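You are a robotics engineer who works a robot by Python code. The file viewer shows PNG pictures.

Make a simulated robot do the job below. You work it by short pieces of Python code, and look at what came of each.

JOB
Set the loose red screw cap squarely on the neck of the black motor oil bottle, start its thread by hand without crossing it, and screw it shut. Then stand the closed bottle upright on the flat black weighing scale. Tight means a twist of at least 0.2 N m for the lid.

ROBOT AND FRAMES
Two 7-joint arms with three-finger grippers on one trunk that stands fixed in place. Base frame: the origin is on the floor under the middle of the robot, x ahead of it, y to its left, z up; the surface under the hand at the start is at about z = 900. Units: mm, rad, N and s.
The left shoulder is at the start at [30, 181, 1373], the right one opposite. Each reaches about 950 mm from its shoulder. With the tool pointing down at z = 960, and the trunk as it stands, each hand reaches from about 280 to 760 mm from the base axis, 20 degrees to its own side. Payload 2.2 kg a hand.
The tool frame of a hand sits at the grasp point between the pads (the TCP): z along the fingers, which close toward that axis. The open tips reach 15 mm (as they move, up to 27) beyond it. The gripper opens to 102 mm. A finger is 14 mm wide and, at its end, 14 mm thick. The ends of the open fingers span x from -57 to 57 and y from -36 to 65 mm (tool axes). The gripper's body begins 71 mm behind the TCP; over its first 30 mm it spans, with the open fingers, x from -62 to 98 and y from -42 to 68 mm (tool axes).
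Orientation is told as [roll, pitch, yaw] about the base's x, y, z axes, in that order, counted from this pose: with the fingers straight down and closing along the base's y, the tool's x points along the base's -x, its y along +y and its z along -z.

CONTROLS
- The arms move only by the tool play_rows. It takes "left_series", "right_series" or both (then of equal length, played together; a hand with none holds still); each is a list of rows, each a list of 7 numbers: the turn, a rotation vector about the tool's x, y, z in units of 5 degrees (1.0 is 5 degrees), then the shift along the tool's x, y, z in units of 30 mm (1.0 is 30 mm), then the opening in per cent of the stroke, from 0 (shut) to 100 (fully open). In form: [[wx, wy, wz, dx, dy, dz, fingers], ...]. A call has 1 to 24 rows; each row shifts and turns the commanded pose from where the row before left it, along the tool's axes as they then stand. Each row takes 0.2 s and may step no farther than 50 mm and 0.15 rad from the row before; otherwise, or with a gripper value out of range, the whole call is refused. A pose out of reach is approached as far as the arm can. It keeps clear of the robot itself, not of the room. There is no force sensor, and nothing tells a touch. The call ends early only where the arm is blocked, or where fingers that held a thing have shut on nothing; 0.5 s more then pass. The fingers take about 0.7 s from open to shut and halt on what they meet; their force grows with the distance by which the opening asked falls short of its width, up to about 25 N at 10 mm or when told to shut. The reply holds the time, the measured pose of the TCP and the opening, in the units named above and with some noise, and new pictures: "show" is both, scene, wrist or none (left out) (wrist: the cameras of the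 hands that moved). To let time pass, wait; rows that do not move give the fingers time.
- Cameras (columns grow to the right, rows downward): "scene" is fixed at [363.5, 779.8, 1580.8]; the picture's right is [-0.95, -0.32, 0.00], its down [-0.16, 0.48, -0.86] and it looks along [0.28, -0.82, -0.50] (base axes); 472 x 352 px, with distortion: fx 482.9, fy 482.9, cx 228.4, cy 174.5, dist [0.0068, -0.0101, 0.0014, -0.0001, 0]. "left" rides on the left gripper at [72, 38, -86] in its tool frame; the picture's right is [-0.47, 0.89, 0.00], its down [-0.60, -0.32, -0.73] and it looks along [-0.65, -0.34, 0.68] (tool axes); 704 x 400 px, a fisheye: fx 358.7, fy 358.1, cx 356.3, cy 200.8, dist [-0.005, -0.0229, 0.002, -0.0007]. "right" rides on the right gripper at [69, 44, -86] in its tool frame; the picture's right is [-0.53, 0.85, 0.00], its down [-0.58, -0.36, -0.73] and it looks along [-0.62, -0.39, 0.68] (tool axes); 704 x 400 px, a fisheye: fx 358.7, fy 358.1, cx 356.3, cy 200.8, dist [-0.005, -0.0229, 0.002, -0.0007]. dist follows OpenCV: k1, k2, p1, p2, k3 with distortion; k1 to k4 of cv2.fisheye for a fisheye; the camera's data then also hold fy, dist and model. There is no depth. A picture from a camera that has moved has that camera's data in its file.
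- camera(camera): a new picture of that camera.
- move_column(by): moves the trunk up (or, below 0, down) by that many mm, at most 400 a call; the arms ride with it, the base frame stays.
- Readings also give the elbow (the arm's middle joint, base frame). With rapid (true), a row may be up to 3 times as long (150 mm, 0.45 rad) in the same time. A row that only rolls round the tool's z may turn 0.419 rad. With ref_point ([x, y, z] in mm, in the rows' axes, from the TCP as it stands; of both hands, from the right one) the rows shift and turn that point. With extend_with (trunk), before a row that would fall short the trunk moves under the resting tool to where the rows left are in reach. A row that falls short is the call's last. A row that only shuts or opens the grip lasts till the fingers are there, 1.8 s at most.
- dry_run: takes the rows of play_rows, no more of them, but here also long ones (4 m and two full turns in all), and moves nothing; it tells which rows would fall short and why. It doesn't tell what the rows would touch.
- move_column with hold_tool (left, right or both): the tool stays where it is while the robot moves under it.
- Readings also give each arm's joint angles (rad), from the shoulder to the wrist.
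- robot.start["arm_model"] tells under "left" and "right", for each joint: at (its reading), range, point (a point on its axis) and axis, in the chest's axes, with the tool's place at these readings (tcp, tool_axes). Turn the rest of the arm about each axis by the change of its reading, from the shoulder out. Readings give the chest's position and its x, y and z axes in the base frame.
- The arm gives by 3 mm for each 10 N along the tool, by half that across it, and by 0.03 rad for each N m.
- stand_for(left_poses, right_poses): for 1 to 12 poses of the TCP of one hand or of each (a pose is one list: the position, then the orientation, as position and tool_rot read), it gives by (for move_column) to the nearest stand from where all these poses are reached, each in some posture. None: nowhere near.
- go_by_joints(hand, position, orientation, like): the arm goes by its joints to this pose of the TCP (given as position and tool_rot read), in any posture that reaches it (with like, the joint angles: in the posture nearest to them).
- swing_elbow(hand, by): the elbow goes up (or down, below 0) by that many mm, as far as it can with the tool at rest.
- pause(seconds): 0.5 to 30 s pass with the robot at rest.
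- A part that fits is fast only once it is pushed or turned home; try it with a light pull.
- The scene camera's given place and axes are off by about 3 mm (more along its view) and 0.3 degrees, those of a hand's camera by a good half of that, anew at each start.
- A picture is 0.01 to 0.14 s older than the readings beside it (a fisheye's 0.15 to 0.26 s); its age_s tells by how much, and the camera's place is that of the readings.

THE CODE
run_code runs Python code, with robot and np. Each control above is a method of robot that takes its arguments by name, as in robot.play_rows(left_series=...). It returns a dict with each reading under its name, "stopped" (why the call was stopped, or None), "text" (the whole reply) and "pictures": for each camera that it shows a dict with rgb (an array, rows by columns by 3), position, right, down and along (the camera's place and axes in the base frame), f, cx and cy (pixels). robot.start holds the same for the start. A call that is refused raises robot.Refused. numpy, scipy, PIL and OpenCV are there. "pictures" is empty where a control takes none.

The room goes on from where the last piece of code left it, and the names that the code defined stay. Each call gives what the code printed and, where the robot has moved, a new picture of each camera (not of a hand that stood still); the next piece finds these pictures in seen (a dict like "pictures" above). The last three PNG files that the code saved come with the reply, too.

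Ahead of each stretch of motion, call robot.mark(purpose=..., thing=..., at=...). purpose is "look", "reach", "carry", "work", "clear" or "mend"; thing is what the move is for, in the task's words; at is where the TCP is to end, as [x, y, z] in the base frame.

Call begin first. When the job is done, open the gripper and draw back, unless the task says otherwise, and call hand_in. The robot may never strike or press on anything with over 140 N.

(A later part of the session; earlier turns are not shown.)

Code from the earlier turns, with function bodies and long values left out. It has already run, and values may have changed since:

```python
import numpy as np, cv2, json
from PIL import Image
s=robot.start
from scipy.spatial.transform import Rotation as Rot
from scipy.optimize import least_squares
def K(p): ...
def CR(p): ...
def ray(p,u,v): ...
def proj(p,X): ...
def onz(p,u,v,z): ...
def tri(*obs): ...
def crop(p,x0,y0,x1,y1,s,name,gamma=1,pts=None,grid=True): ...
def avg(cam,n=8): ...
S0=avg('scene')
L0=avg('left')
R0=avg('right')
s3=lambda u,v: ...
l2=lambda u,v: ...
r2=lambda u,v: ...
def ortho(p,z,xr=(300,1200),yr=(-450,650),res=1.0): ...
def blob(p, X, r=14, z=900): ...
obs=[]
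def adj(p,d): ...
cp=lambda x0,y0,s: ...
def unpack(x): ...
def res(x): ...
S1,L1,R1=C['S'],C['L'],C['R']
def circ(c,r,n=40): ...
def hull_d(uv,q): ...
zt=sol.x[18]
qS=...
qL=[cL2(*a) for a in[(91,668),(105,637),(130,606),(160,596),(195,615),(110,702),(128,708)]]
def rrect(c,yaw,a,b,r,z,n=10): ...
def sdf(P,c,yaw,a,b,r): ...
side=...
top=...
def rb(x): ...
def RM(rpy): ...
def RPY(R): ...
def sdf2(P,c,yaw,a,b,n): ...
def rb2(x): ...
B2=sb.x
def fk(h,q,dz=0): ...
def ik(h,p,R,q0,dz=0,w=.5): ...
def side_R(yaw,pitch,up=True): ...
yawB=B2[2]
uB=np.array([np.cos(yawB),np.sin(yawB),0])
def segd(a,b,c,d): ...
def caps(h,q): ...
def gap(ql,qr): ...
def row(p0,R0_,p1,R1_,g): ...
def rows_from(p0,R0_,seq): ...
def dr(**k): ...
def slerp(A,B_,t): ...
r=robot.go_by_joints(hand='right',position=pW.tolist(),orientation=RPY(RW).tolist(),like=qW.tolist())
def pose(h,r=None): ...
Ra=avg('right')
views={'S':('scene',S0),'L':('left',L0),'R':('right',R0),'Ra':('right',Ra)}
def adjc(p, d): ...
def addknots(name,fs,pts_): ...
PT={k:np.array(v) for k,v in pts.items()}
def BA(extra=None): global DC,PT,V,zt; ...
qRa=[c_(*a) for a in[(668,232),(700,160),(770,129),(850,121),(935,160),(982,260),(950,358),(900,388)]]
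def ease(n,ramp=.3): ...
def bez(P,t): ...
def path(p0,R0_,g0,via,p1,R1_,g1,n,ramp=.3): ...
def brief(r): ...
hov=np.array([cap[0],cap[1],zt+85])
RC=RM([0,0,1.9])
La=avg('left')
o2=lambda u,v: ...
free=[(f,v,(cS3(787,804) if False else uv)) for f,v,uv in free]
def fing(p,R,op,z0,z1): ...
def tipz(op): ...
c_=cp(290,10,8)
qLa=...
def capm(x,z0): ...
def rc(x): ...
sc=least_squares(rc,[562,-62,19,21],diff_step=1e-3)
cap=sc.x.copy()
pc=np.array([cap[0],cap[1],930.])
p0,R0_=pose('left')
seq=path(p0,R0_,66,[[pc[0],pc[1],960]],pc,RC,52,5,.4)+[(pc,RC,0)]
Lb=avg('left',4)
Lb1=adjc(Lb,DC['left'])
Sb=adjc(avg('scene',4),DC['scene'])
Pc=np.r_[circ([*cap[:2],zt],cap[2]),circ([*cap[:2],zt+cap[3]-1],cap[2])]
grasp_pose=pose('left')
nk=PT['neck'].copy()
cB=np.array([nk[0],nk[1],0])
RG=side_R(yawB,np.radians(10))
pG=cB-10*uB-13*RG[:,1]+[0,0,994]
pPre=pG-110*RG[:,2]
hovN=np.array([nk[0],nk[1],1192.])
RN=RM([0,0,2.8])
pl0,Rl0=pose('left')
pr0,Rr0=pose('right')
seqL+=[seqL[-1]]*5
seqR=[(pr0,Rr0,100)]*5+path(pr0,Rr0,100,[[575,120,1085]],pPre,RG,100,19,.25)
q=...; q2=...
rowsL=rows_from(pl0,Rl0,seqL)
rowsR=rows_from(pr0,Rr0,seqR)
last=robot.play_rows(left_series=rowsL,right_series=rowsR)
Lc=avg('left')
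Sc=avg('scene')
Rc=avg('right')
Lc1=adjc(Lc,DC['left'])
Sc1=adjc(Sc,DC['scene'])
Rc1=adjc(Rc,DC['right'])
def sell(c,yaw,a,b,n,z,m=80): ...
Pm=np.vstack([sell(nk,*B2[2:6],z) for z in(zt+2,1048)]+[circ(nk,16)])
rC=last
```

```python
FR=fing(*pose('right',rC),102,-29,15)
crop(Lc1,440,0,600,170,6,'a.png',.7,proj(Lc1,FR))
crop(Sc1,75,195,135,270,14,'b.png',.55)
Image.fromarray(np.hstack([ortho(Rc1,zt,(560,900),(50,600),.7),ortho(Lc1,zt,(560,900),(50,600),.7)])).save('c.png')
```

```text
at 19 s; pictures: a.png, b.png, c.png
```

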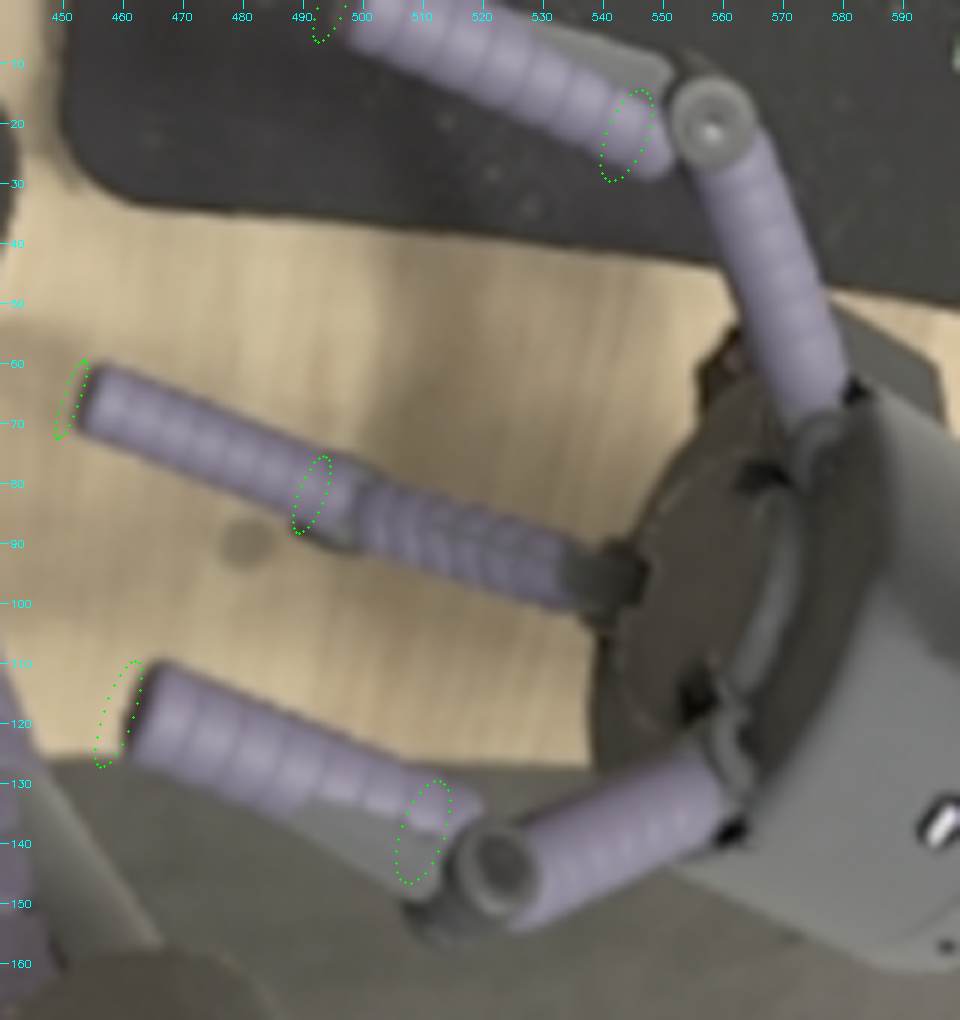

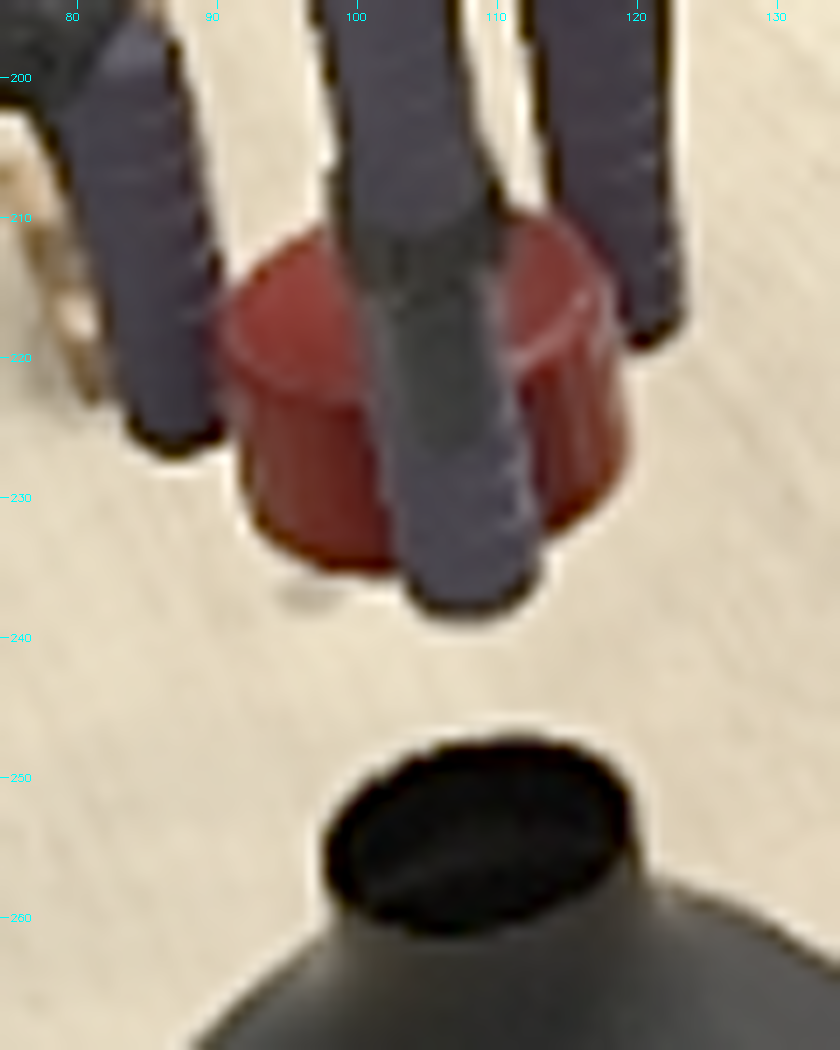

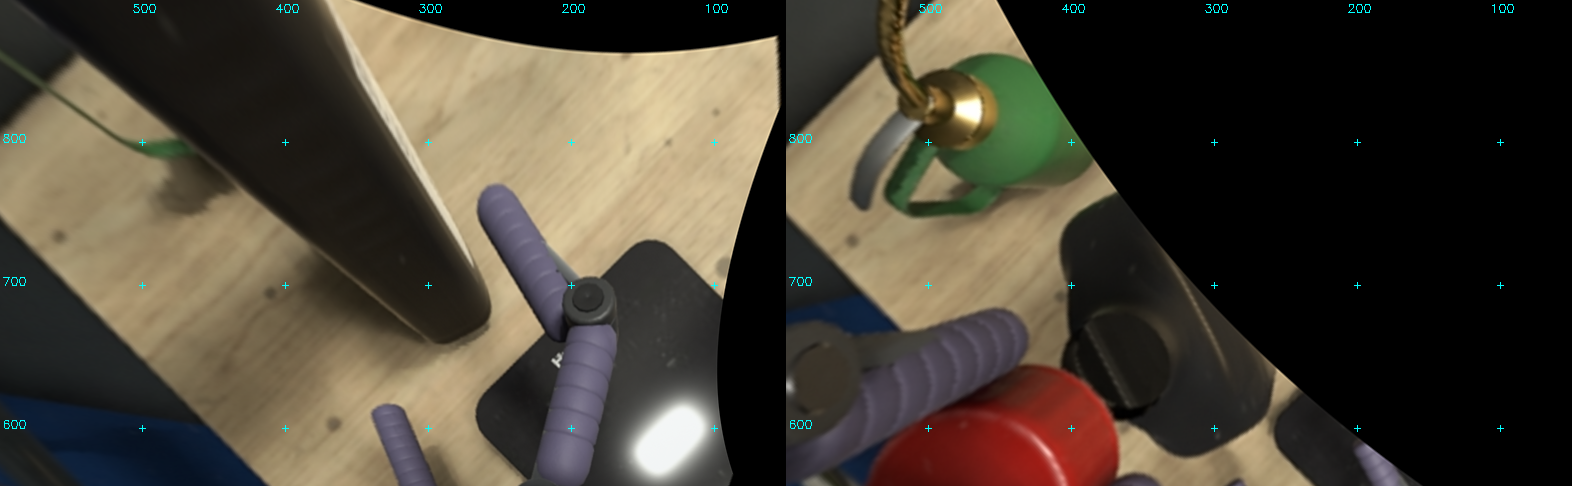

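```python
views['Lc']=('left',Lc); views['Rc']=('right',Rc)
new={'k9':(732,556),'k10':(692,410),'k11':(600,365)}
for k,v in new.items(): PT[k]=np.r_[v,zt]
addknots('L',list(new),PT); addknots('Rc',list(new),PT); addknots('Lc',['k9'],{'k9':np.array([731,553,zt])})
PT['k12']=np.array([467,177,zt]); addknots('S',['k12'],PT); addknots('Ra',['k12'],{'k12':np.array([473,173,zt])}); obs.pop(); obs.pop()
def raysof(p,uvs): return np.array([ray(p,*uv)[1] for uv in uvs])@CR(p)   # in camera axes
def line_min(o,D,zs,fun):
    P=o+((zs[None,:]-o[2])/D[:,2:3])[...,None]*D[:,None,:]; return fun(P).min(1)
a5=cp(250,0,5); b2=cp(0,0,2); s14=cp(75,195,14); ra8=cp(0,185,8)
capL=raysof(Lc,[a5(*a) for a in[(540,411),(440,427),(365,472),(650,432),(730,485),(279,790),(300,872),(380,953),(540,993),(700,957),(782,880),(807,805)]])
capS=raysof(Sc,[s14(*a) for a in[(240,480),(280,552),(360,575),(560,531),(620,478),(629,420),(240,287),(300,234)]])
rimL=raysof(Lc,[a5(*a) for a in[(530,178),(440,197),(383,245),(361,315),(378,385),(410,428),(620,203),(670,253),(689,320),(678,378),(650,417)]])
rimS=raysof(Sc,[s14(*a) for a in[(322,860),(355,790),(430,748),(530,735),(605,760),(634,820),(590,888),(520,922),(440,937),(360,915)]])
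sil={'L':raysof(L0,[uv for p,uv in side+top if p is L1]),'S':raysof(S0,[uv for p,uv in side+top if p is S1]),
 'Ra':raysof(Ra,[ra8(*a) for a in[(260,182),(450,237),(600,284),(370,745),(500,762),(640,777)]]),
 'Rc':raysof(Rc,[b2(*a) for a in[(580,88),(640,158),(720,245),(790,325),(830,22),(880,108),(925,200),(950,270)]]),
 'Lc':raysof(Lc,[a5(*a) for a in[(86,40),(78,130),(95,200),(150,243),(780,386),(860,368),(915,295),(952,200),(966,130)]])}
plC,RlC=pose('left',rC); prC,RrC=pose('right',rC); prA,RrA=pose('right',r)
f3=cp(100,50,3); l6=cp(440,0,6); s5=cp(40,120,5)
fR=[(0,[(1155,140),(1220,255),(1262,98),(1300,152)]),(1,[(362,188),(290,315),(262,125),(215,192)]),(2,[(738,600),(736,780),(821,600),(826,780)])]
fRr=[(k,raysof(Ra,[f3(*a) for a in v])) for k,v in fR]
fRl=[(k,raysof(Lc,[l6(*a) for a in v])) for k,v in[(2,[(140,371),(300,433),(110,445),(270,513)]),(1,[(200,669),(400,753),(160,771),(260,812)]),(0,[(400,68),(580,153)])]]
FC=np.array([(0,1),(.866,-.5),(-.866,-.5)])*58
def capd(o,D,zb,rad,h):
    zs=np.r_[np.linspace(zb,zb-h+2,25),zb-h+1.2,zb-h+.6,zb-h+.15,zb-h]; rr=np.r_[np.full(25,rad),rad-.15,rad-.6,rad-1.2,rad-2]
    return line_min(o,D,zs,lambda P:np.hypot(P[...,0],P[...,1])-rr)
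def intool(cam,Dc,p,R): return R.T@(cam['position']-p),Dc@CR(cam).T@R
def extra(D,Vv,P,e,show=False):
    cx,cy,yaw,a,b,n,ztop,zn,rn,zb,rad,h,rf=e; out={}
    out['capL']=capd(*intool(adjc(Lc,D['left']),capL,plC,RlC),zb,rad,h)/.25
    out['capS']=capd(*intool(Vv['S'],capS,plC,RlC),zb,rad,h)/.9
    for nm,v,Dc,sg in(('rimL','Lc',rimL,.3),('rimS','S',rimS,.6)):
        out[nm]=line_min(Vv[v]['position'],Dc@CR(Vv[v]).T,np.array([zn]),lambda Q:np.hypot(Q[...,0]-cx,Q[...,1]-cy)-rn)/sg
    for v,Dc in sil.items():
        out['sil'+v]=line_min(Vv[v]['position'],Dc@CR(Vv[v]).T,np.linspace(903,ztop,150),lambda Q:sdf2(Q,np.array([cx,cy]),yaw,a,b,n))/.8
    out['fR']=np.concatenate([line_min(*intool(adjc(Ra,D['right']),Dc,prA,RrA),np.linspace(-30,15,90),lambda Q:np.linalg.norm(Q[...,:2]-FC[k],axis=-1)-rf) for k,Dc in fRr])/.5
    out['fRl']=np.concatenate([line_min(*intool(Vv['Lc'],Dc,prC,RrC),np.linspace(-30,15,400),lambda Q:np.linalg.norm(Q[...,:2]-FC[k],axis=-1)-rf) for k,Dc in fRl])/1.5
    out['pri']=np.r_[(P['neck']-[cx,cy,zn])/.2,(zb-(930-P['k1'][2]))/.7,(rad-19.1)/.5]
    if show:
        for k,v in out.items(): print(k,v.round(1))
    return np.concatenate(list(out.values()))
def BA2(e0):
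    global V,PT,DC,zt
    tf=sorted({f for f,_,_ in obs}); ff=sorted({f for f,_,_ in free}); vn=[v for v in views if views[v][0]!='scene']; ne=len(e0)
    def un(x):
        D={c:x[6*i:6*i+6] for i,c in enumerate(['scene','left','right'])}; o=19
        W={v:x[o+6*i:o+6*i+6] for i,v in enumerate(vn)}; o+=6*len(vn)
        Vv={v:adjc(p,D[c]+W.get(v,0)) for v,(c,p) in views.items()}
        P={f:np.r_[x[o+2*i:o+2*i+2],x[18]] for i,f in enumerate(tf)}; o+=2*len(tf)
        P.update({f:x[o+3*i:o+3*i+3] for i,f in enumerate(ff)}); return D,W,Vv,P
    def rs(x):
        D,W,Vv,P=un(x); r=[]
        for f,c,uv in obs+free: r+=list((proj(Vv[c],P[f])[0]-uv)/.5)
        r+=list(D['scene']/[3,3,5,.005,.005,.005])+list(D['left']/[1.7,1.7,2.5,.003,.003,.003])+list(D['right']/[1.7,1.7,2.5,.003,.003,.003])+[(x[18]-900)/5]
        for v in vn: r+=list(W[v]/[.7,.7,.7,.002,.002,.002])
        return np.r_[r,extra(D,Vv,P,x[-ne:])]
    x0=np.r_[DC['scene'],DC['left'],DC['right'],zt,np.zeros(6*len(vn)),np.ravel([PT[f][:2] for f in tf]),np.ravel([PT[f] for f in ff]),e0]
    so=least_squares(rs,x0,x_scale='jac',loss='soft_l1',f_scale=2,max_nfev=15); DC,W,V,PT_=un(so.x); PT.update(PT_); zt=so.x[18]
    print('zt',round(zt,1),'max res',np.abs(so.fun).max().round(1),DC); print({f:PT[f].round(1) for f in ff}); extra(DC,V,PT,so.x[-ne:],True); return so.x[-ne:],W
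E,W=BA2([712,297,.507,57.5,27.5,4.2,1048,1109,16.2,31,19.1,21,6.5]); print(E,np.degrees(E[2]));print(W)
```

```text
k9 [730.2 555.7] [732.  556.  899.1] [500.3  32.1]
k10 [691.1 409.2] [692.  410.  899.1] [411.1  42.7]
k11 [600.1 365.2] [600.  365.  899.1] [360.8   6.5]
k9 [736.1 556.8] [732.  556.  899.1] [246.9 123.5]
k10 [696.3 411. ] [692.  410.  899.1] [318.4 146.1]
k11 [605.9 367.6] [600.  365.  899.1] [317.2 244.7]
k9 [732.6 554.2] [731.  553.  899.1] [211.5 124.6]
k12 [467.6 173.9] [467.  177.  899.1] [281.2 333.3]
k12 [466.  173.2] [473.  173.  899.1] [132.2 402.1]
zt 899.0 max res 2.2 {'scene': array([ 0.007, -0.063,  1.447, -0.004,  0.002, -0.002]), 'left': array([-1.624, -0.095, -0.946, -0.002,  0.002,  0.001]), 'right': array([ 0.709,  1.076, -5.414, -0.003, -0.001, -0.001])}
{'d1': array([514.4, 101.2, 917.3]), 'd2': array([496.7,  83.5, 917.6]), 'd3': array([539.5,  39.7, 918.4]), 'neck': array([ 713.3,  298.4, 1109.4])}
capL [-0.2  0.7  0.7 -0.1  0.3 -1.6 -0.7  0.6 -0.   1.2 -0.1 -1.1]
capS [ 1.2  0.7 -0.3 -0.7  0.3  0.8 -1.1 -2.2]
rimL [-0.3  0.3  0.6 -0.4 -0.7  0.4  0.2  0.  -0.3  0.3  0.2]
rimS [-0.2  0.1  0.1  0.2 -0.  -0.4 -0.4 -0.6  0.5 -0.1]
silL [ 0.4  0.5  0.5  0.5  0.1 -0.2 -1.1  0.8 -1.5  0.8]
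silS [ 0.8  0.9  0.7  0.7 -0.4 -0.4 -0.6 -0.6  0.9  0.6]
silRa [ 0.3  0.6 -0.9  0.4 -0.3 -1.6]
silRc [-0.7  0.4  0.1 -0.  -0.3  0.4  0.  -0.9]
silLc [ 0.2 -0.6 -0.1  0.3  0.6  0.2 -0.3 -0.8 -0.8]
fR [-0.2 -1.  -0.2 -0.3  1.4 -0.2  0.   0.2  0.4 -0.1 -0.1 -0.5]
fRl [ 0.3  0.5 -0.1  0.4  0.5  0.1 -0.2  0.1  0.2  0.1]
pri [-0.4  0.2 -0.3  1.  -0.7]
[ 713.39   298.357    0.479   57.776   28.988    4.17  1049.262 1109.476   16.565   31.652   18.725   23.859    6.647] 27.47272044252709
{'L': array([ 0.806,  0.65 ,  0.301, -0.002,  0.003,  0.001]), 'R': array([ 0.383,  0.099,  0.183, -0.   ,  0.001,  0.002]), 'Ra': array([-0.128, -0.008, -0.335, -0.001, -0.002, -0.001]), 'La': array([ 0.652, -0.682, -0.246,  0.001,  0.001, -0.   ]), 'Lc': array([-0.371,  0.305, -0.262, -0.   , -0.001, -0.   ]), 'Rc': array([ 0.218,  0.168, -0.089, -0.001,  0.   , -0.   ])}
at 19 s; pictures: none, as the robot has not moved
```

```python
yawB=E[2]+.003; uB=np.array([np.cos(yawB),np.sin(yawB),0]); cB=np.array([E[0],E[1],0])
RG=side_R(yawB,np.radians(10)); pG=cB-10*uB-12*RG[:,1]+[0,0,994]
pr0,Rr0=pose('right')
print('lateral now',(pr0-pG)@RG[:,1])
seqR=path(pr0,Rr0,100,[pG-80*RG[:,2]-2*RG[:,1],pG-30*RG[:,2]-2*RG[:,1]],pG,RG,100,9,.35)
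seqR=[(p,slerp(Rr0,RG,min(1,(i+1)/3)),g) for i,(p,R,g) in enumerate(seqR)]
seqR[-1]=(pG,RG,93); seqR+=[(pG,RG,0)]
robot.mark(purpose='reach',thing='black motor oil bottle',at=pG.tolist())
last=robot.play_rows(right_series=rows_from(pr0,Rr0,seqR)); brief(last); print(pG,RPY(RG))
print('rot err',Rot.from_matrix(pose('right')[1]@RG.T).as_rotvec())
rD=last
Ld=avg('left'); Sd=avg('scene'); Rd=avg('right')
Ld1=adjc(Ld,DC['left']+W['Lc']);Sd1=adjc(Sd,DC['scene']);Rd1=adjc(Rd,DC['right'])
nk=np.array([E[0],E[1],E[7]])
Pm=np.vstack([sell(nk,*E[2:6],z) for z in(zt+3,1049)]+[circ(nk,E[8])])
crop(Ld1,250,0,470,220,5,'a.png',.55,proj(Ld1,Pm))
crop(Rd1,0,0,704,400,2,'b.png',.6,proj(Rd1,Pm),grid=False)
crop(Sd1,40,120,240,352,5,'c.png',.6,proj(Sd1,Pm))
```

```text
lateral now 0.4621905672724362
left [711.2, 298.9, 1190.4] [0.005, -0.004, 2.798] 36.1 [0.136, 1.033, 0.012, 0.838, -0.367, 1.234, 2.78]
right [699.5, 302.7, 992.9] [0.013, 1.396, -2.643] 77.8 [-0.476, 1.784, 0.206, 0.698, 0.098, -0.799, 2.768]
t 22.1 stopped None chest [5.4, 3.6, 1372.7]
[698.964 304.348 994.   ] [-0.     1.396 -2.659]
rot err [-0.002 -0.001  0.003]
at 22 s; pictures: scene, right, a.png, b.png, c.png
```

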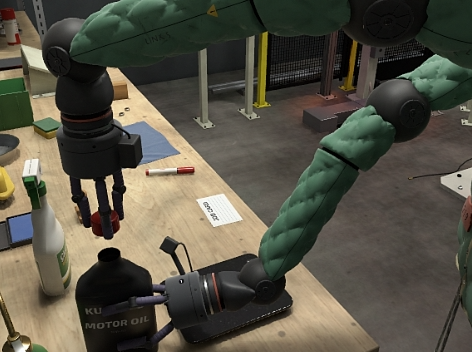

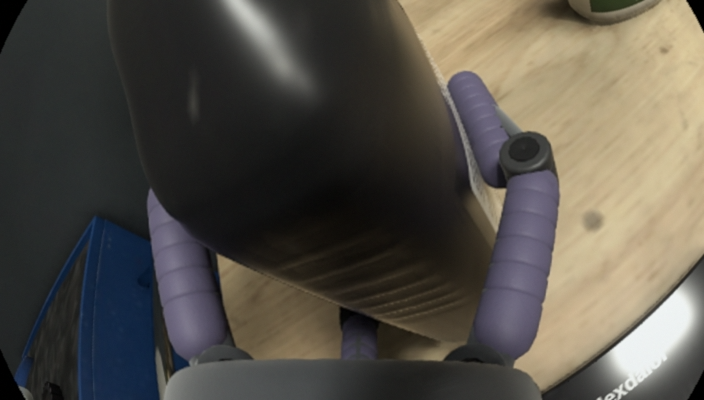

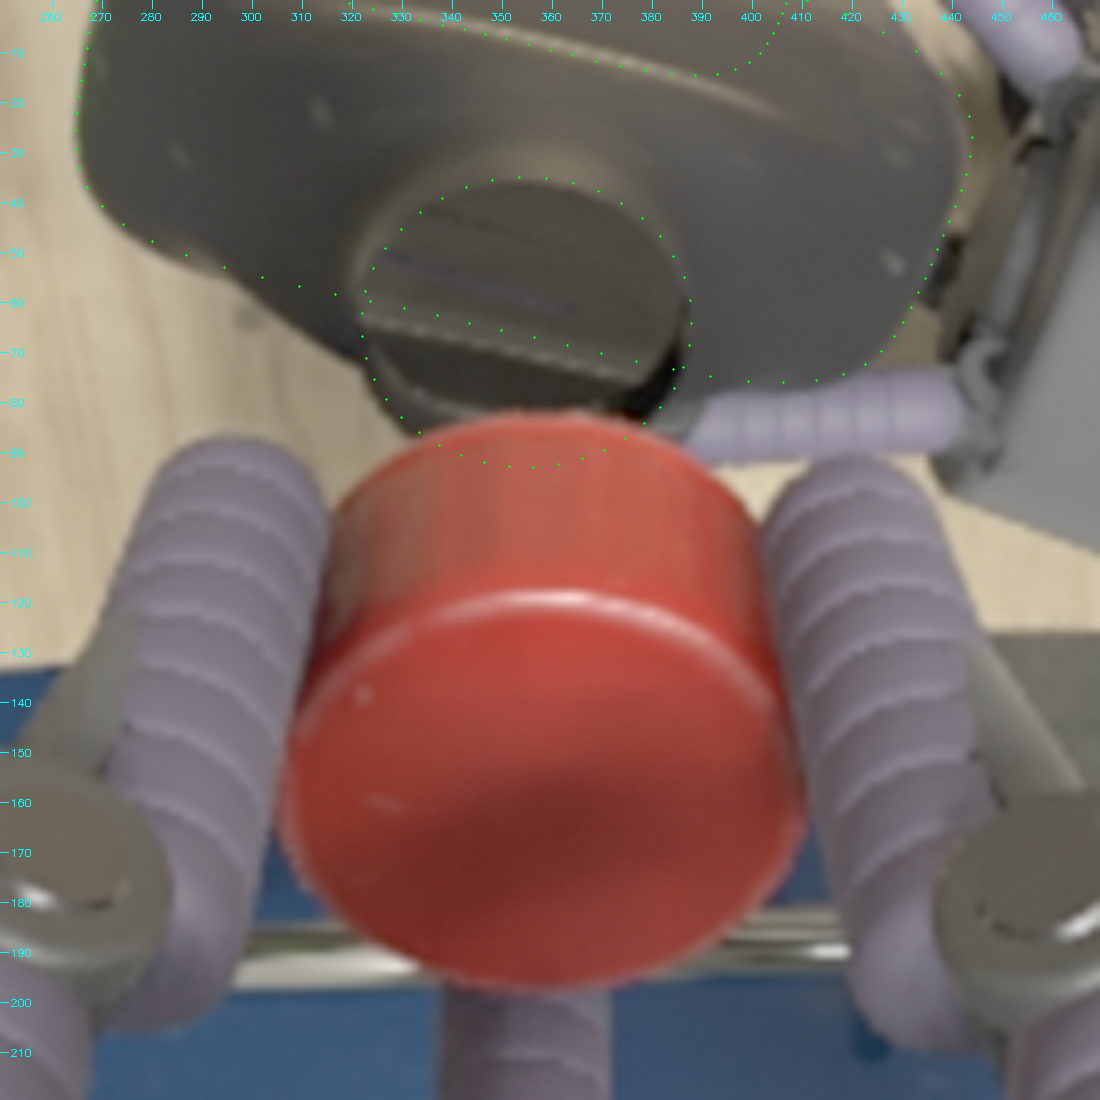

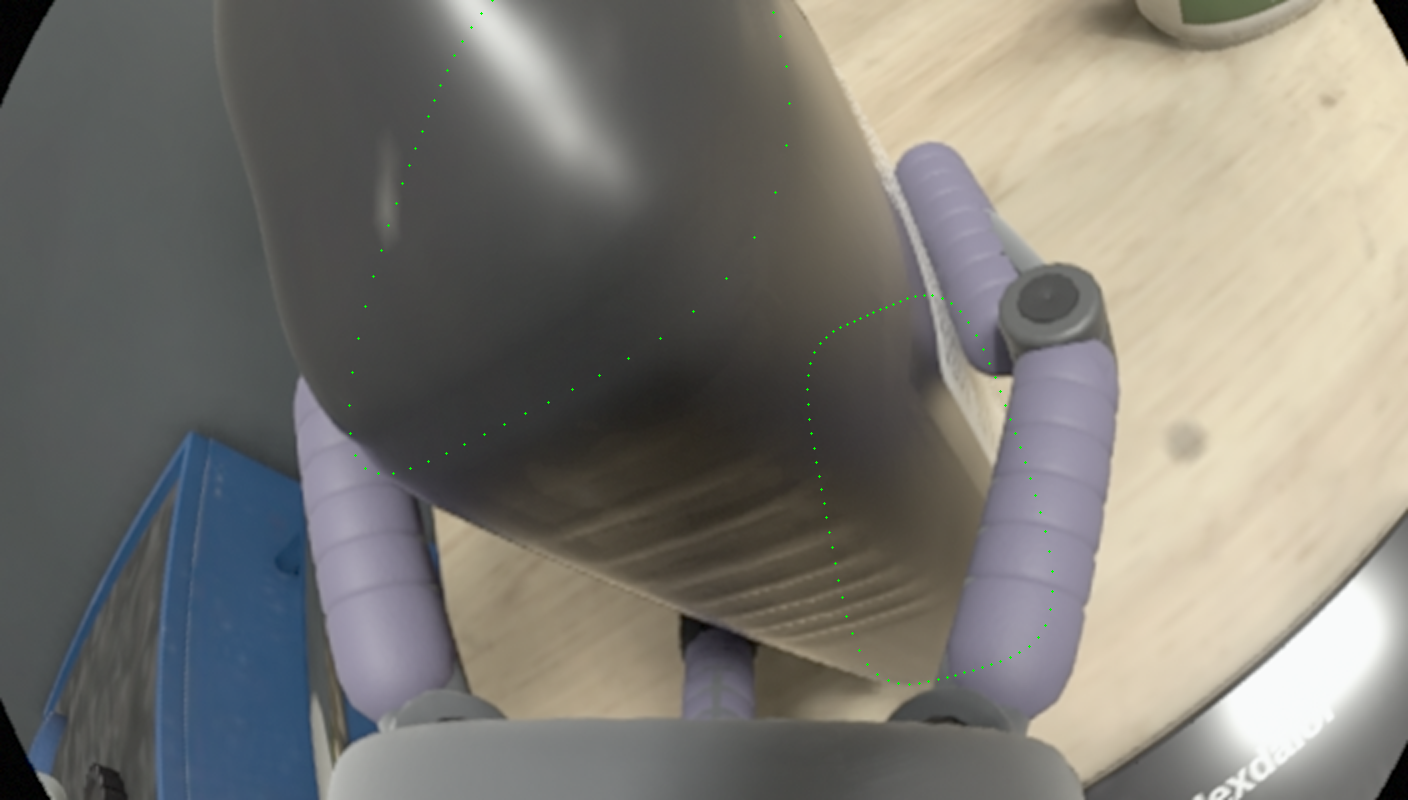

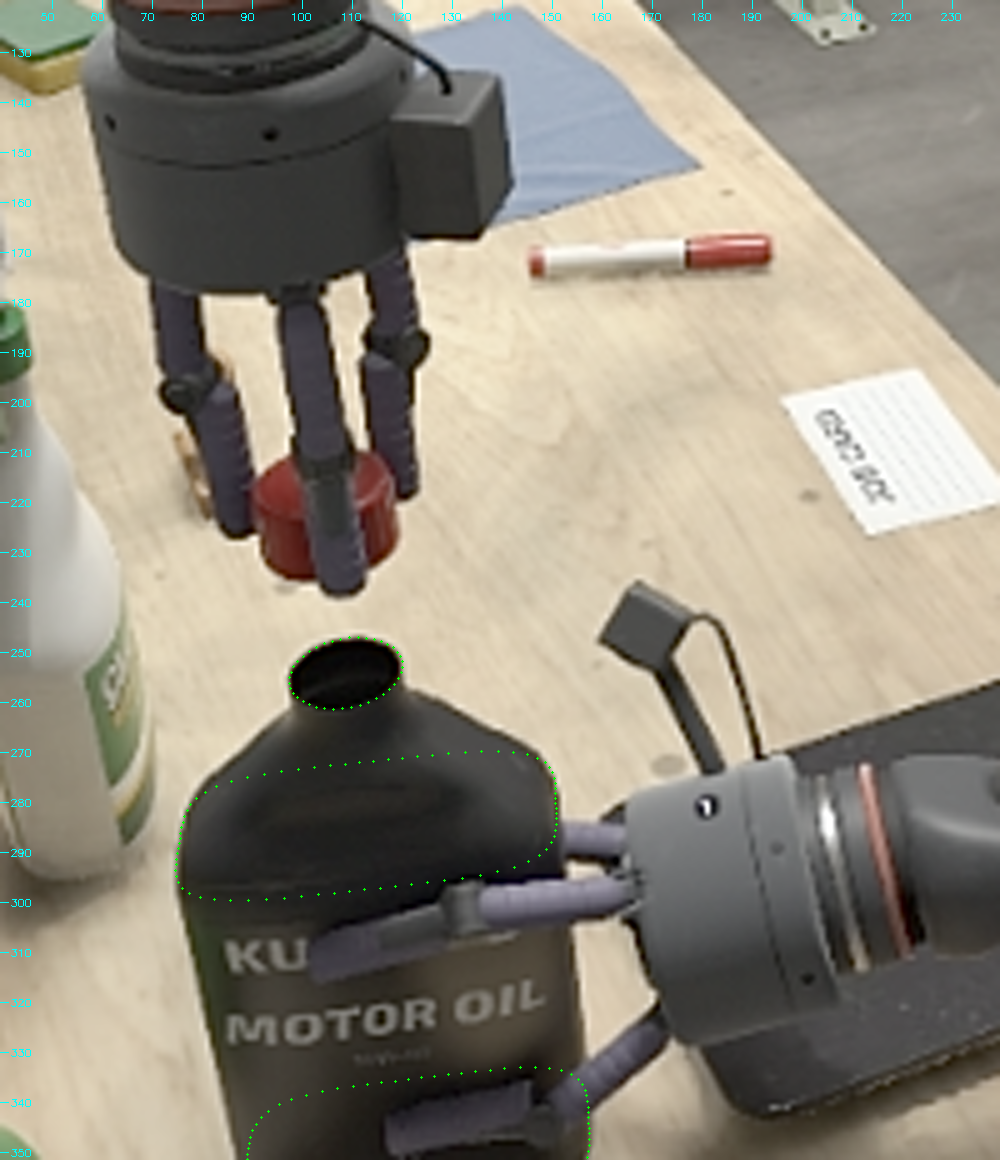

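```python
N=np.array([713.3,298.5])
pl0,Rl0=pose('left'); tgt=np.r_[N,1146.]
seqL=path(pl0,Rl0,0,[np.r_[N,1170.]],tgt,RN,0,5,.4)
robot.mark(purpose='carry',thing='red screw cap',at=[713.3,298.5,1128.])
last=robot.play_rows(left_series=rows_from(pl0,Rl0,seqL)); brief(last)
def look(n=6):
    global Le1,Se1
    Le=avg('left',n); Se=avg('scene',n); Le1=adjc(Le,DC['left']);Se1=adjc(Se,DC['scene'])
    p,R=pose('left'); Pc=np.r_[circ([0,0,31.6],18.8),circ([0,0,10],18.8)]@R.T+p; Pn=np.r_[circ(np.r_[N,1109.5],16.5),sell(N,*E[2:6],1049)]
    a=crop(Le1,250,0,470,220,4,None,.55,proj(Le1,np.r_[Pn,Pc])); b=crop(Se1,70,205,158,293,10,None,.55,proj(Se1,np.r_[Pn,Pc]))
    Image.fromarray(np.hstack([a,b])).save('a.png')
look()
```

```text
left [714.4, 300.5, 1145.9] [0.002, 0.001, 2.807] 36.1 [0.157, 1.08, 0.037, 0.824, -0.375, 1.164, 2.793]
right [699.8, 304.7, 995.1] [0.014, 1.397, -2.641] 77.8 [-0.476, 1.784, 0.206, 0.698, 0.094, -0.801, 2.77]
t 23.9 stopped None chest [6.0, 2.9, 1372.7]
at 24 s; pictures: scene, left, a.png
```

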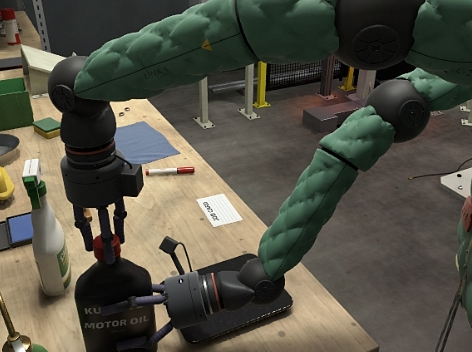

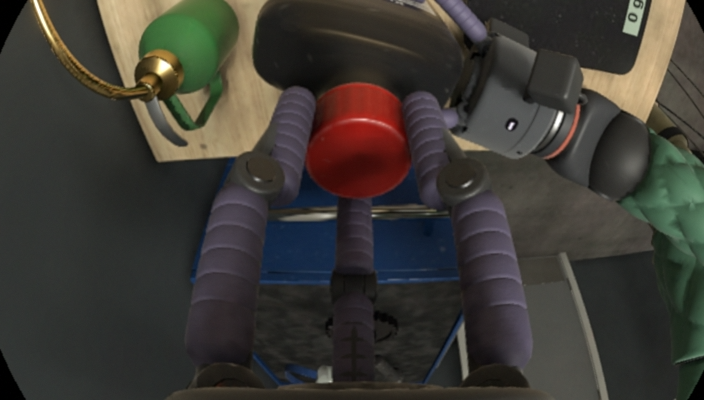

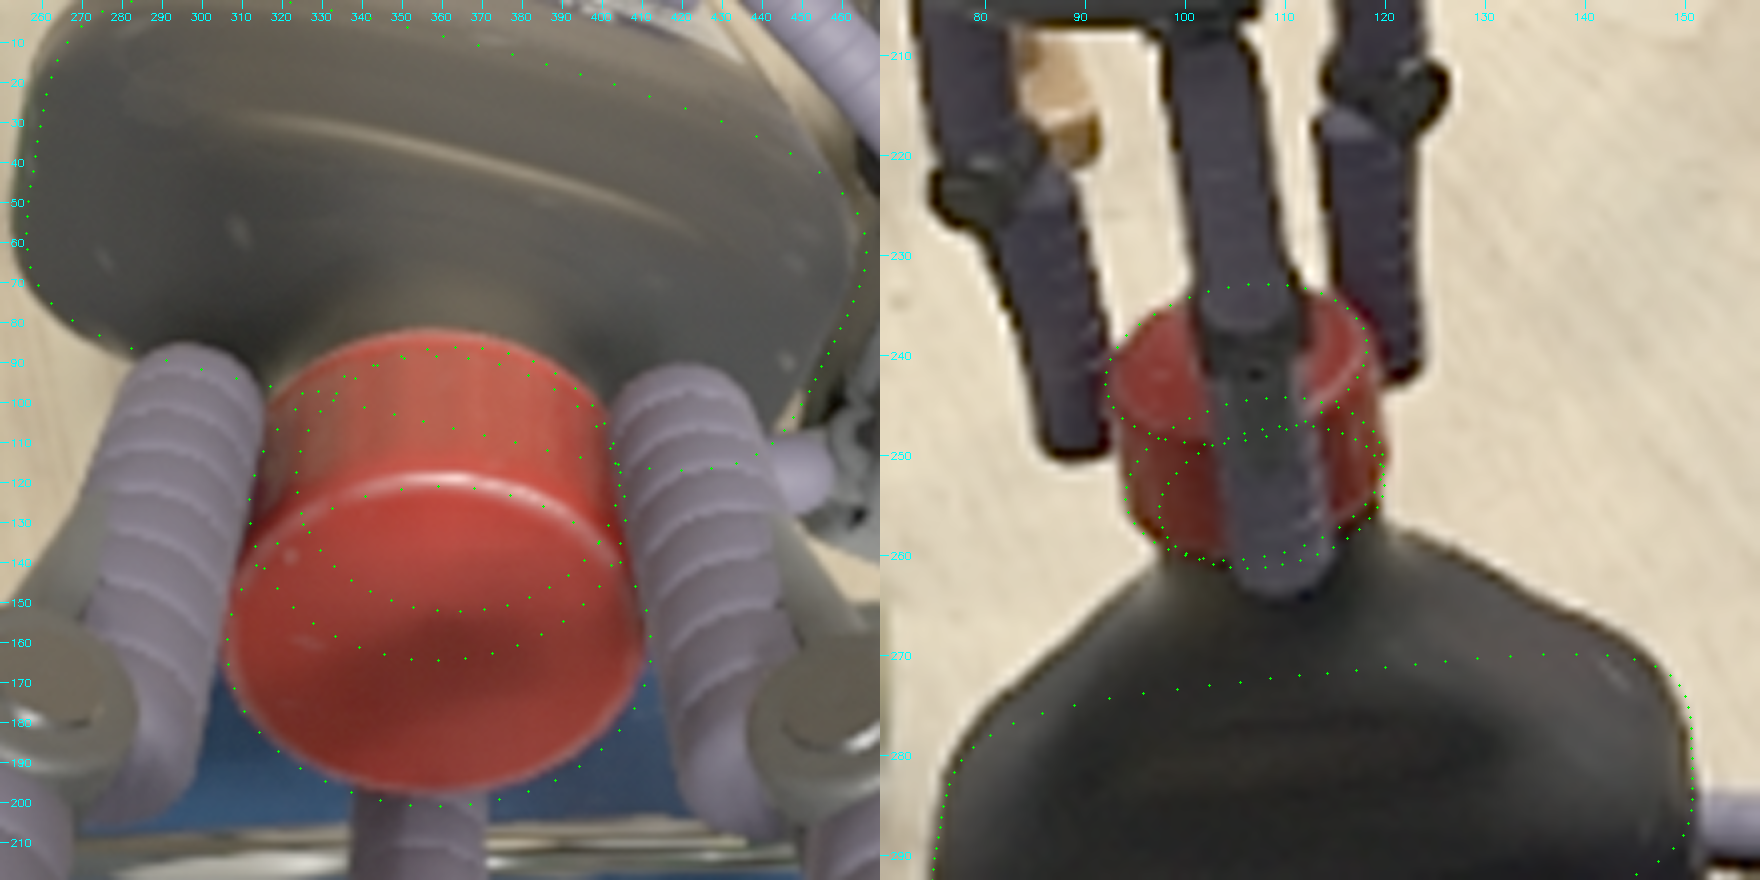

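```python
hist={'left':[(L0,pose('left',s)),(Lb,grasp_pose),(Lc,pose('left',rC)),(Ld,pose('left',rD)),(La,(np.array([564.8,-63.0,981.9]),RM([-0.005,-0.005,1.904])))],
      'right':[(R0,pose('right',s)),(Ra,pose('right',r)),(Rc,pose('right',rC)),(Rd,pose('right',rD))]}
Le=avg('left'); Re=avg('right',2); Se=avg('scene')
hist['left'].append((Le,pose('left'))); hist['right'].append((Re,pose('right')))
MT={}
for h,l in hist.items():
    ts=[R.T@(c['position']-p) for c,(p,R) in l]; rs=Rot.from_matrix([R.T@CR(c) for c,(p,R) in l]); m=rs.mean()
    for t,x in zip(ts,(rs*m.inv()).as_rotvec()): print(h,t,x)
    MT[h]=(np.mean(ts,0),m.as_matrix())
def tool_from_cam(h,c):
    R=CR(c)@MT[h][1].T; return c['position']-R@MT[h][0],R
for c in(Lc,Ld,Le): p,R=tool_from_cam('left',c); print(p,RPY(R))
for c in(Rd,Re): p,R=tool_from_cam('right',c); print(p,RPY(R))
x=robot.camera(camera='left'); print(x.keys()); print(x['text'])
```

```text
left [ 74.261  37.279 -86.201] [-0.001  0.001 -0.002]
left [ 73.032  37.105 -84.536] [ 0.001 -0.     0.003]
left [ 70.598  37.677 -84.125] [-0.    -0.001 -0.001]
left [ 70.571  37.714 -84.095] [-0.001 -0.     0.   ]
left [ 72.41   37.69  -86.053] [ 0.     0.    -0.001]
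left [ 73.479  38.917 -84.849] [ 0.     0.001 -0.   ]
right [ 70.486  42.927 -86.316] [-0.    -0.001 -0.002]
right [ 69.033  43.488 -86.311] [-0.001 -0.001 -0.001]
right [ 69.299  44.659 -86.616] [ 0.002 -0.     0.   ]
right [ 69.508  42.182 -86.579] [-0.001  0.     0.001]
right [ 66.333  44.402 -87.669] [0.    0.002 0.001]
[ 709.284  299.336 1189.635] [ 0.005 -0.004  2.798]
[ 709.458  299.498 1189.525] [ 0.006 -0.004  2.798]
[ 715.142  299.013 1145.702] [0.002 0.002 2.807]
[699.123 304.035 993.511] [ 0.006  1.396 -2.651]
[699.076 303.435 992.915] [ 0.007  1.399 -2.648]
dict_keys(['stopped', 'text', 'taken', 'pictures'])
taken
at 24 s; pictures: none, as the robot has not moved
```

```python
def gray(p): return (255*(p['rgb'].mean(2)/255)**.6).astype(np.float32)
def patch(p,G,X,half,res):
    xs=np.arange(-half,half+1)*res; A,B_=np.meshgrid(xs+X[0],xs+X[1],indexing='ij'); uv=proj(p,np.c_[A.ravel(),B_.ravel(),np.full(A.size,X[2])]).astype(np.float32)
    return cv2.remap(G,uv[:,0].reshape(A.shape),uv[:,1].reshape(A.shape),cv2.INTER_CUBIC)
def match(p,q,X,hp=20,hs=24):
    res=np.linalg.norm(X-p['position'])/358*.4
    T=patch(p,gray(p),X,hp,res); I=patch(q,gray(q),X,hp+hs,res); M=cv2.matchTemplate(I,T,cv2.TM_CCOEFF_NORMED); i,j=np.unravel_index(M.argmax(),M.shape)
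    if not(0<i<2*hs and 0<j<2*hs): return None,0
    f=lambda a,b,c:.5*(a-c)/(a-2*b+c)
    d=np.array([i-hs+f(*M[i-1:i+2,j]),j-hs+f(*M[i,j-1:j+2]),0])*res
    return proj(q,X+d)[0],M.max()
Le1=adjc(Le,DC['left']); Se1=adjc(Se,DC['scene'])
mask=np.zeros((400,704),np.uint8); mask[10:145,120:270]=1; mask[10:75,270:450]=1; mask[10:140,450:660]=1
cs=cv2.goodFeaturesToTrack(gray(Ld1),70,.003,10,mask=mask,blockSize=7)[:,0]
cs=np.r_[cs,[a5(181,152),a5(322,112),a5(893,264),a5(897,157),[211.5,124.6]]]
ms=[]
for c in cs:
    best=(None,0,0)
    for z in(899,917.5,950,980,1010,1040,1070,1095):
        X=onz(Ld1,*c,z); uv,sc_=match(Ld1,Le1,X)
        if sc_>best[1]: best=(uv,sc_,z)
    if best[1]>.95: ms.append((c,*best))
print(len(ms))
def fit(known):
    def f(x):
        q=adjc(Le1,x[:6]); r=[]
        for (c,uv,_,_),z in zip(ms,x[6:]): r+=list((proj(q,onz(Ld1,*c,z))[0]-uv)/.25)
        r+=[(x[6+i]-z)/.7 for i,z in known.items()]
        return np.r_[r,x[:6]/[2,2,2,.003,.003,.003],((q['position'][2]-Ld1['position'][2])+44.3)/.6]
    return least_squares(f,np.r_[np.zeros(6),[m[3] for m in ms]],x_scale='jac',loss='soft_l1')
so=fit({}); 
for m,z in zip(ms,so.x[6:]): print(m[0].round(),round(m[2],3),round(z),end=' | ')
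print(); print(so.x[:6],np.median(np.abs(so.fun)))
Le2=adjc(Le1,so.x[:6])
camT=adjc(Lc,DC['left']); tc=RlC.T@(camT['position']-plC); Rtc=RlC.T@CR(camT)   # calibrated camera in tool
def tool_of(c): R=CR(c)@Rtc.T; return c['position']-R@tc,R
for c in(Ld1,Le2): p,R=tool_of(c); print(p,RPY(R),'cap',p+31.6*R[:,2])
Pc=np.r_[circ([0,0,31.6],18.8),circ([0,0,10],18.8)]@R.T+p; Pn=np.r_[circ(np.r_[N,1109.5],16.5),sell(N,*E[2:6],1049)]
a=crop(Le2,250,0,470,220,4,None,.55,proj(Le2,np.r_[Pn,Pc])); b=crop(Se1,80,220,135,275,16,None,.55,proj(Se1,np.r_[Pn,Pc]))
Image.fromarray(np.hstack([a,b])).save('a.png')
```

```text
32
[490.  82.] 0.977 1047 | [612.  13.] 0.999 909 | [601.  10.] 0.992 911 | [628.  96.] 0.955 911 | [178.  38.] 0.985 1012 | [200. 111.] 0.993 1023 | [187.  44.] 0.991 1009 | [528.  93.] 0.977 1035 | [168. 139.] 0.998 901 | [167.  73.] 0.982 1032 | [175.  53.] 0.974 1012 | [467.  12.] 0.962 1000 | [210.  70.] 0.956 948 | [207.  93.] 0.981 996 | [592.  78.] 0.989 1017 | [525.  50.] 0.993 1099 | [652.  40.] 0.976 893 | [607.  49.] 0.998 908 | [212. 125.] 0.995 900 | [500.  63.] 0.98 1044 | [534.  20.] 0.979 1089 | [597.  54.] 0.997 900 | [632. 121.] 0.972 1069 | [183.  85.] 0.957 1040 | [605.  82.] 0.997 998 | [267.  37.] 0.997 1058 | [537.  98.] 0.979 1039 | [227.  70.] 0.951 921 | [551.  72.] 0.98 1067 | [540. 115.] 0.996 1033 | [470.  45.] 0.98 1029 | [212. 125.] 0.995 900 | 
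[ 1.08   1.473  2.185  0.001 -0.001 -0.001] 0.7865261460528927
[ 711.619  299.251 1190.721] [ 0.004 -0.003  2.796] cap [ 711.483  299.153 1159.121]
[ 714.531  299.582 1145.995] [0.001 0.005 2.806] cap [ 714.671  299.516 1114.396]
at 24 s; pictures: a.png
```

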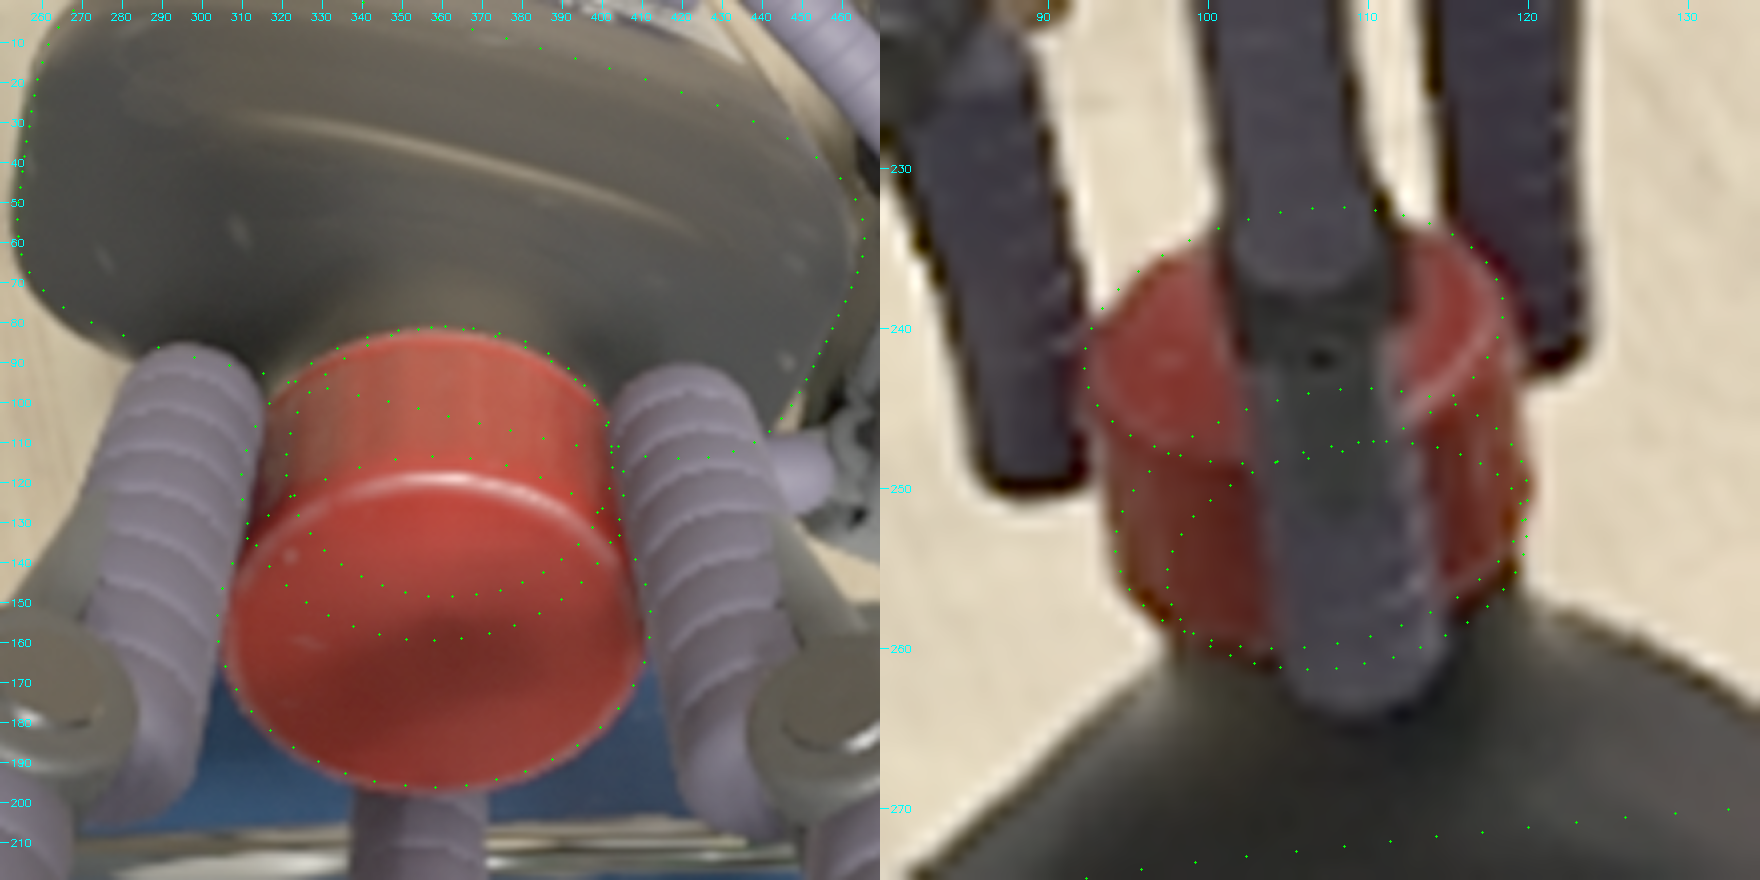

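```python
def lrow(d=(0,0,0),w=(0,0,0),g=0,R=None):
    R=pose('left')[1] if R is None else R
    return [*map(float,R.T@np.array(w,float)/np.radians(5)),*map(float,R.T@np.array(d,float)/30),float(g)]
def shift(p,q,box,hs=14):
    x0,y0,x1,y1=box; k=4
    T=cv2.resize(gray(p)[y0:y1,x0:x1],None,fx=k,fy=k,interpolation=cv2.INTER_CUBIC); I=cv2.resize(gray(q)[y0-hs:y1+hs,x0-hs:x1+hs],None,fx=k,fy=k,interpolation=cv2.INTER_CUBIC)
    M=cv2.matchTemplate(I,T,cv2.TM_CCOEFF_NORMED); i,j=np.unravel_index(M[1:-1,1:-1].argmax(),M[1:-1,1:-1].shape); i+=1;j+=1
    f=lambda a,b,c:.5*(a-c)/(a-2*b+c)
    return np.array([j+f(*M[i,j-1:j+2]),i+f(*M[i-1:i+2,j])])/k-hs,round(float(M.max()),2)
def scene_move(p,q,box,X):
    d,c=shift(p,q,box); lat=np.array([.81,.587,0]); J=np.c_[(proj(Se1,X+lat)-proj(Se1,X))[0],(proj(Se1,X+[0,0,1])-proj(Se1,X))[0]]
    return np.linalg.solve(J,d).round(2),c
rows=[lrow((-1.3,-1.3,-2.5),(-.002,-.001,0)),lrow((0,0,-3)),lrow((0,0,-3.5)),lrow((0,0,-3)),lrow((0,0,-2))]
zc=1146-14
last=robot.play_rows(left_series=rows); brief(last)
def state():
    global Ln,Sn
    Ln=avg('left',6); Sn=avg('scene',8)
    print('cmd z',zc,'hand lat,dz from 1146',scene_move(Se,Sn,(72,215,94,253),np.array([738.,302,1142])),'bottle',scene_move(Se,Sn,(70,272,155,300),np.array([713.,298,1055])),'cap in hand px',shift(Le,Ln,(325,178,392,205)))
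    a=crop(Ln,250,0,470,220,4,None,.55); b=crop(Sn,70,205,158,293,10,None,.55,proj(Se1,circ(np.r_[N,1109.5],16.5)))
    Image.fromarray(np.hstack([a,b])).save('a.png')
state()
```

```text
left [714.2, 299.1, 1137.3] [0.001, 0.006, 2.805] 36.1 [0.161, 1.086, 0.047, 0.827, -0.379, 1.145, 2.796]
right [698.3, 303.6, 993.0] [0.019, 1.399, -2.638] 78.3 [-0.476, 1.789, 0.204, 0.695, 0.094, -0.798, 2.77]
t 25.1 stopped None chest [4.3, 2.5, 1371.4]
cmd z 1132 hand lat,dz from 1146 (array([-2.04, -8.  ]), 0.95) bottle (array([-1.28, -0.92]), 0.99) cap in hand px (array([ 0.154, -0.018]), 0.98)
at 25 s; pictures: scene, left, a.png
```

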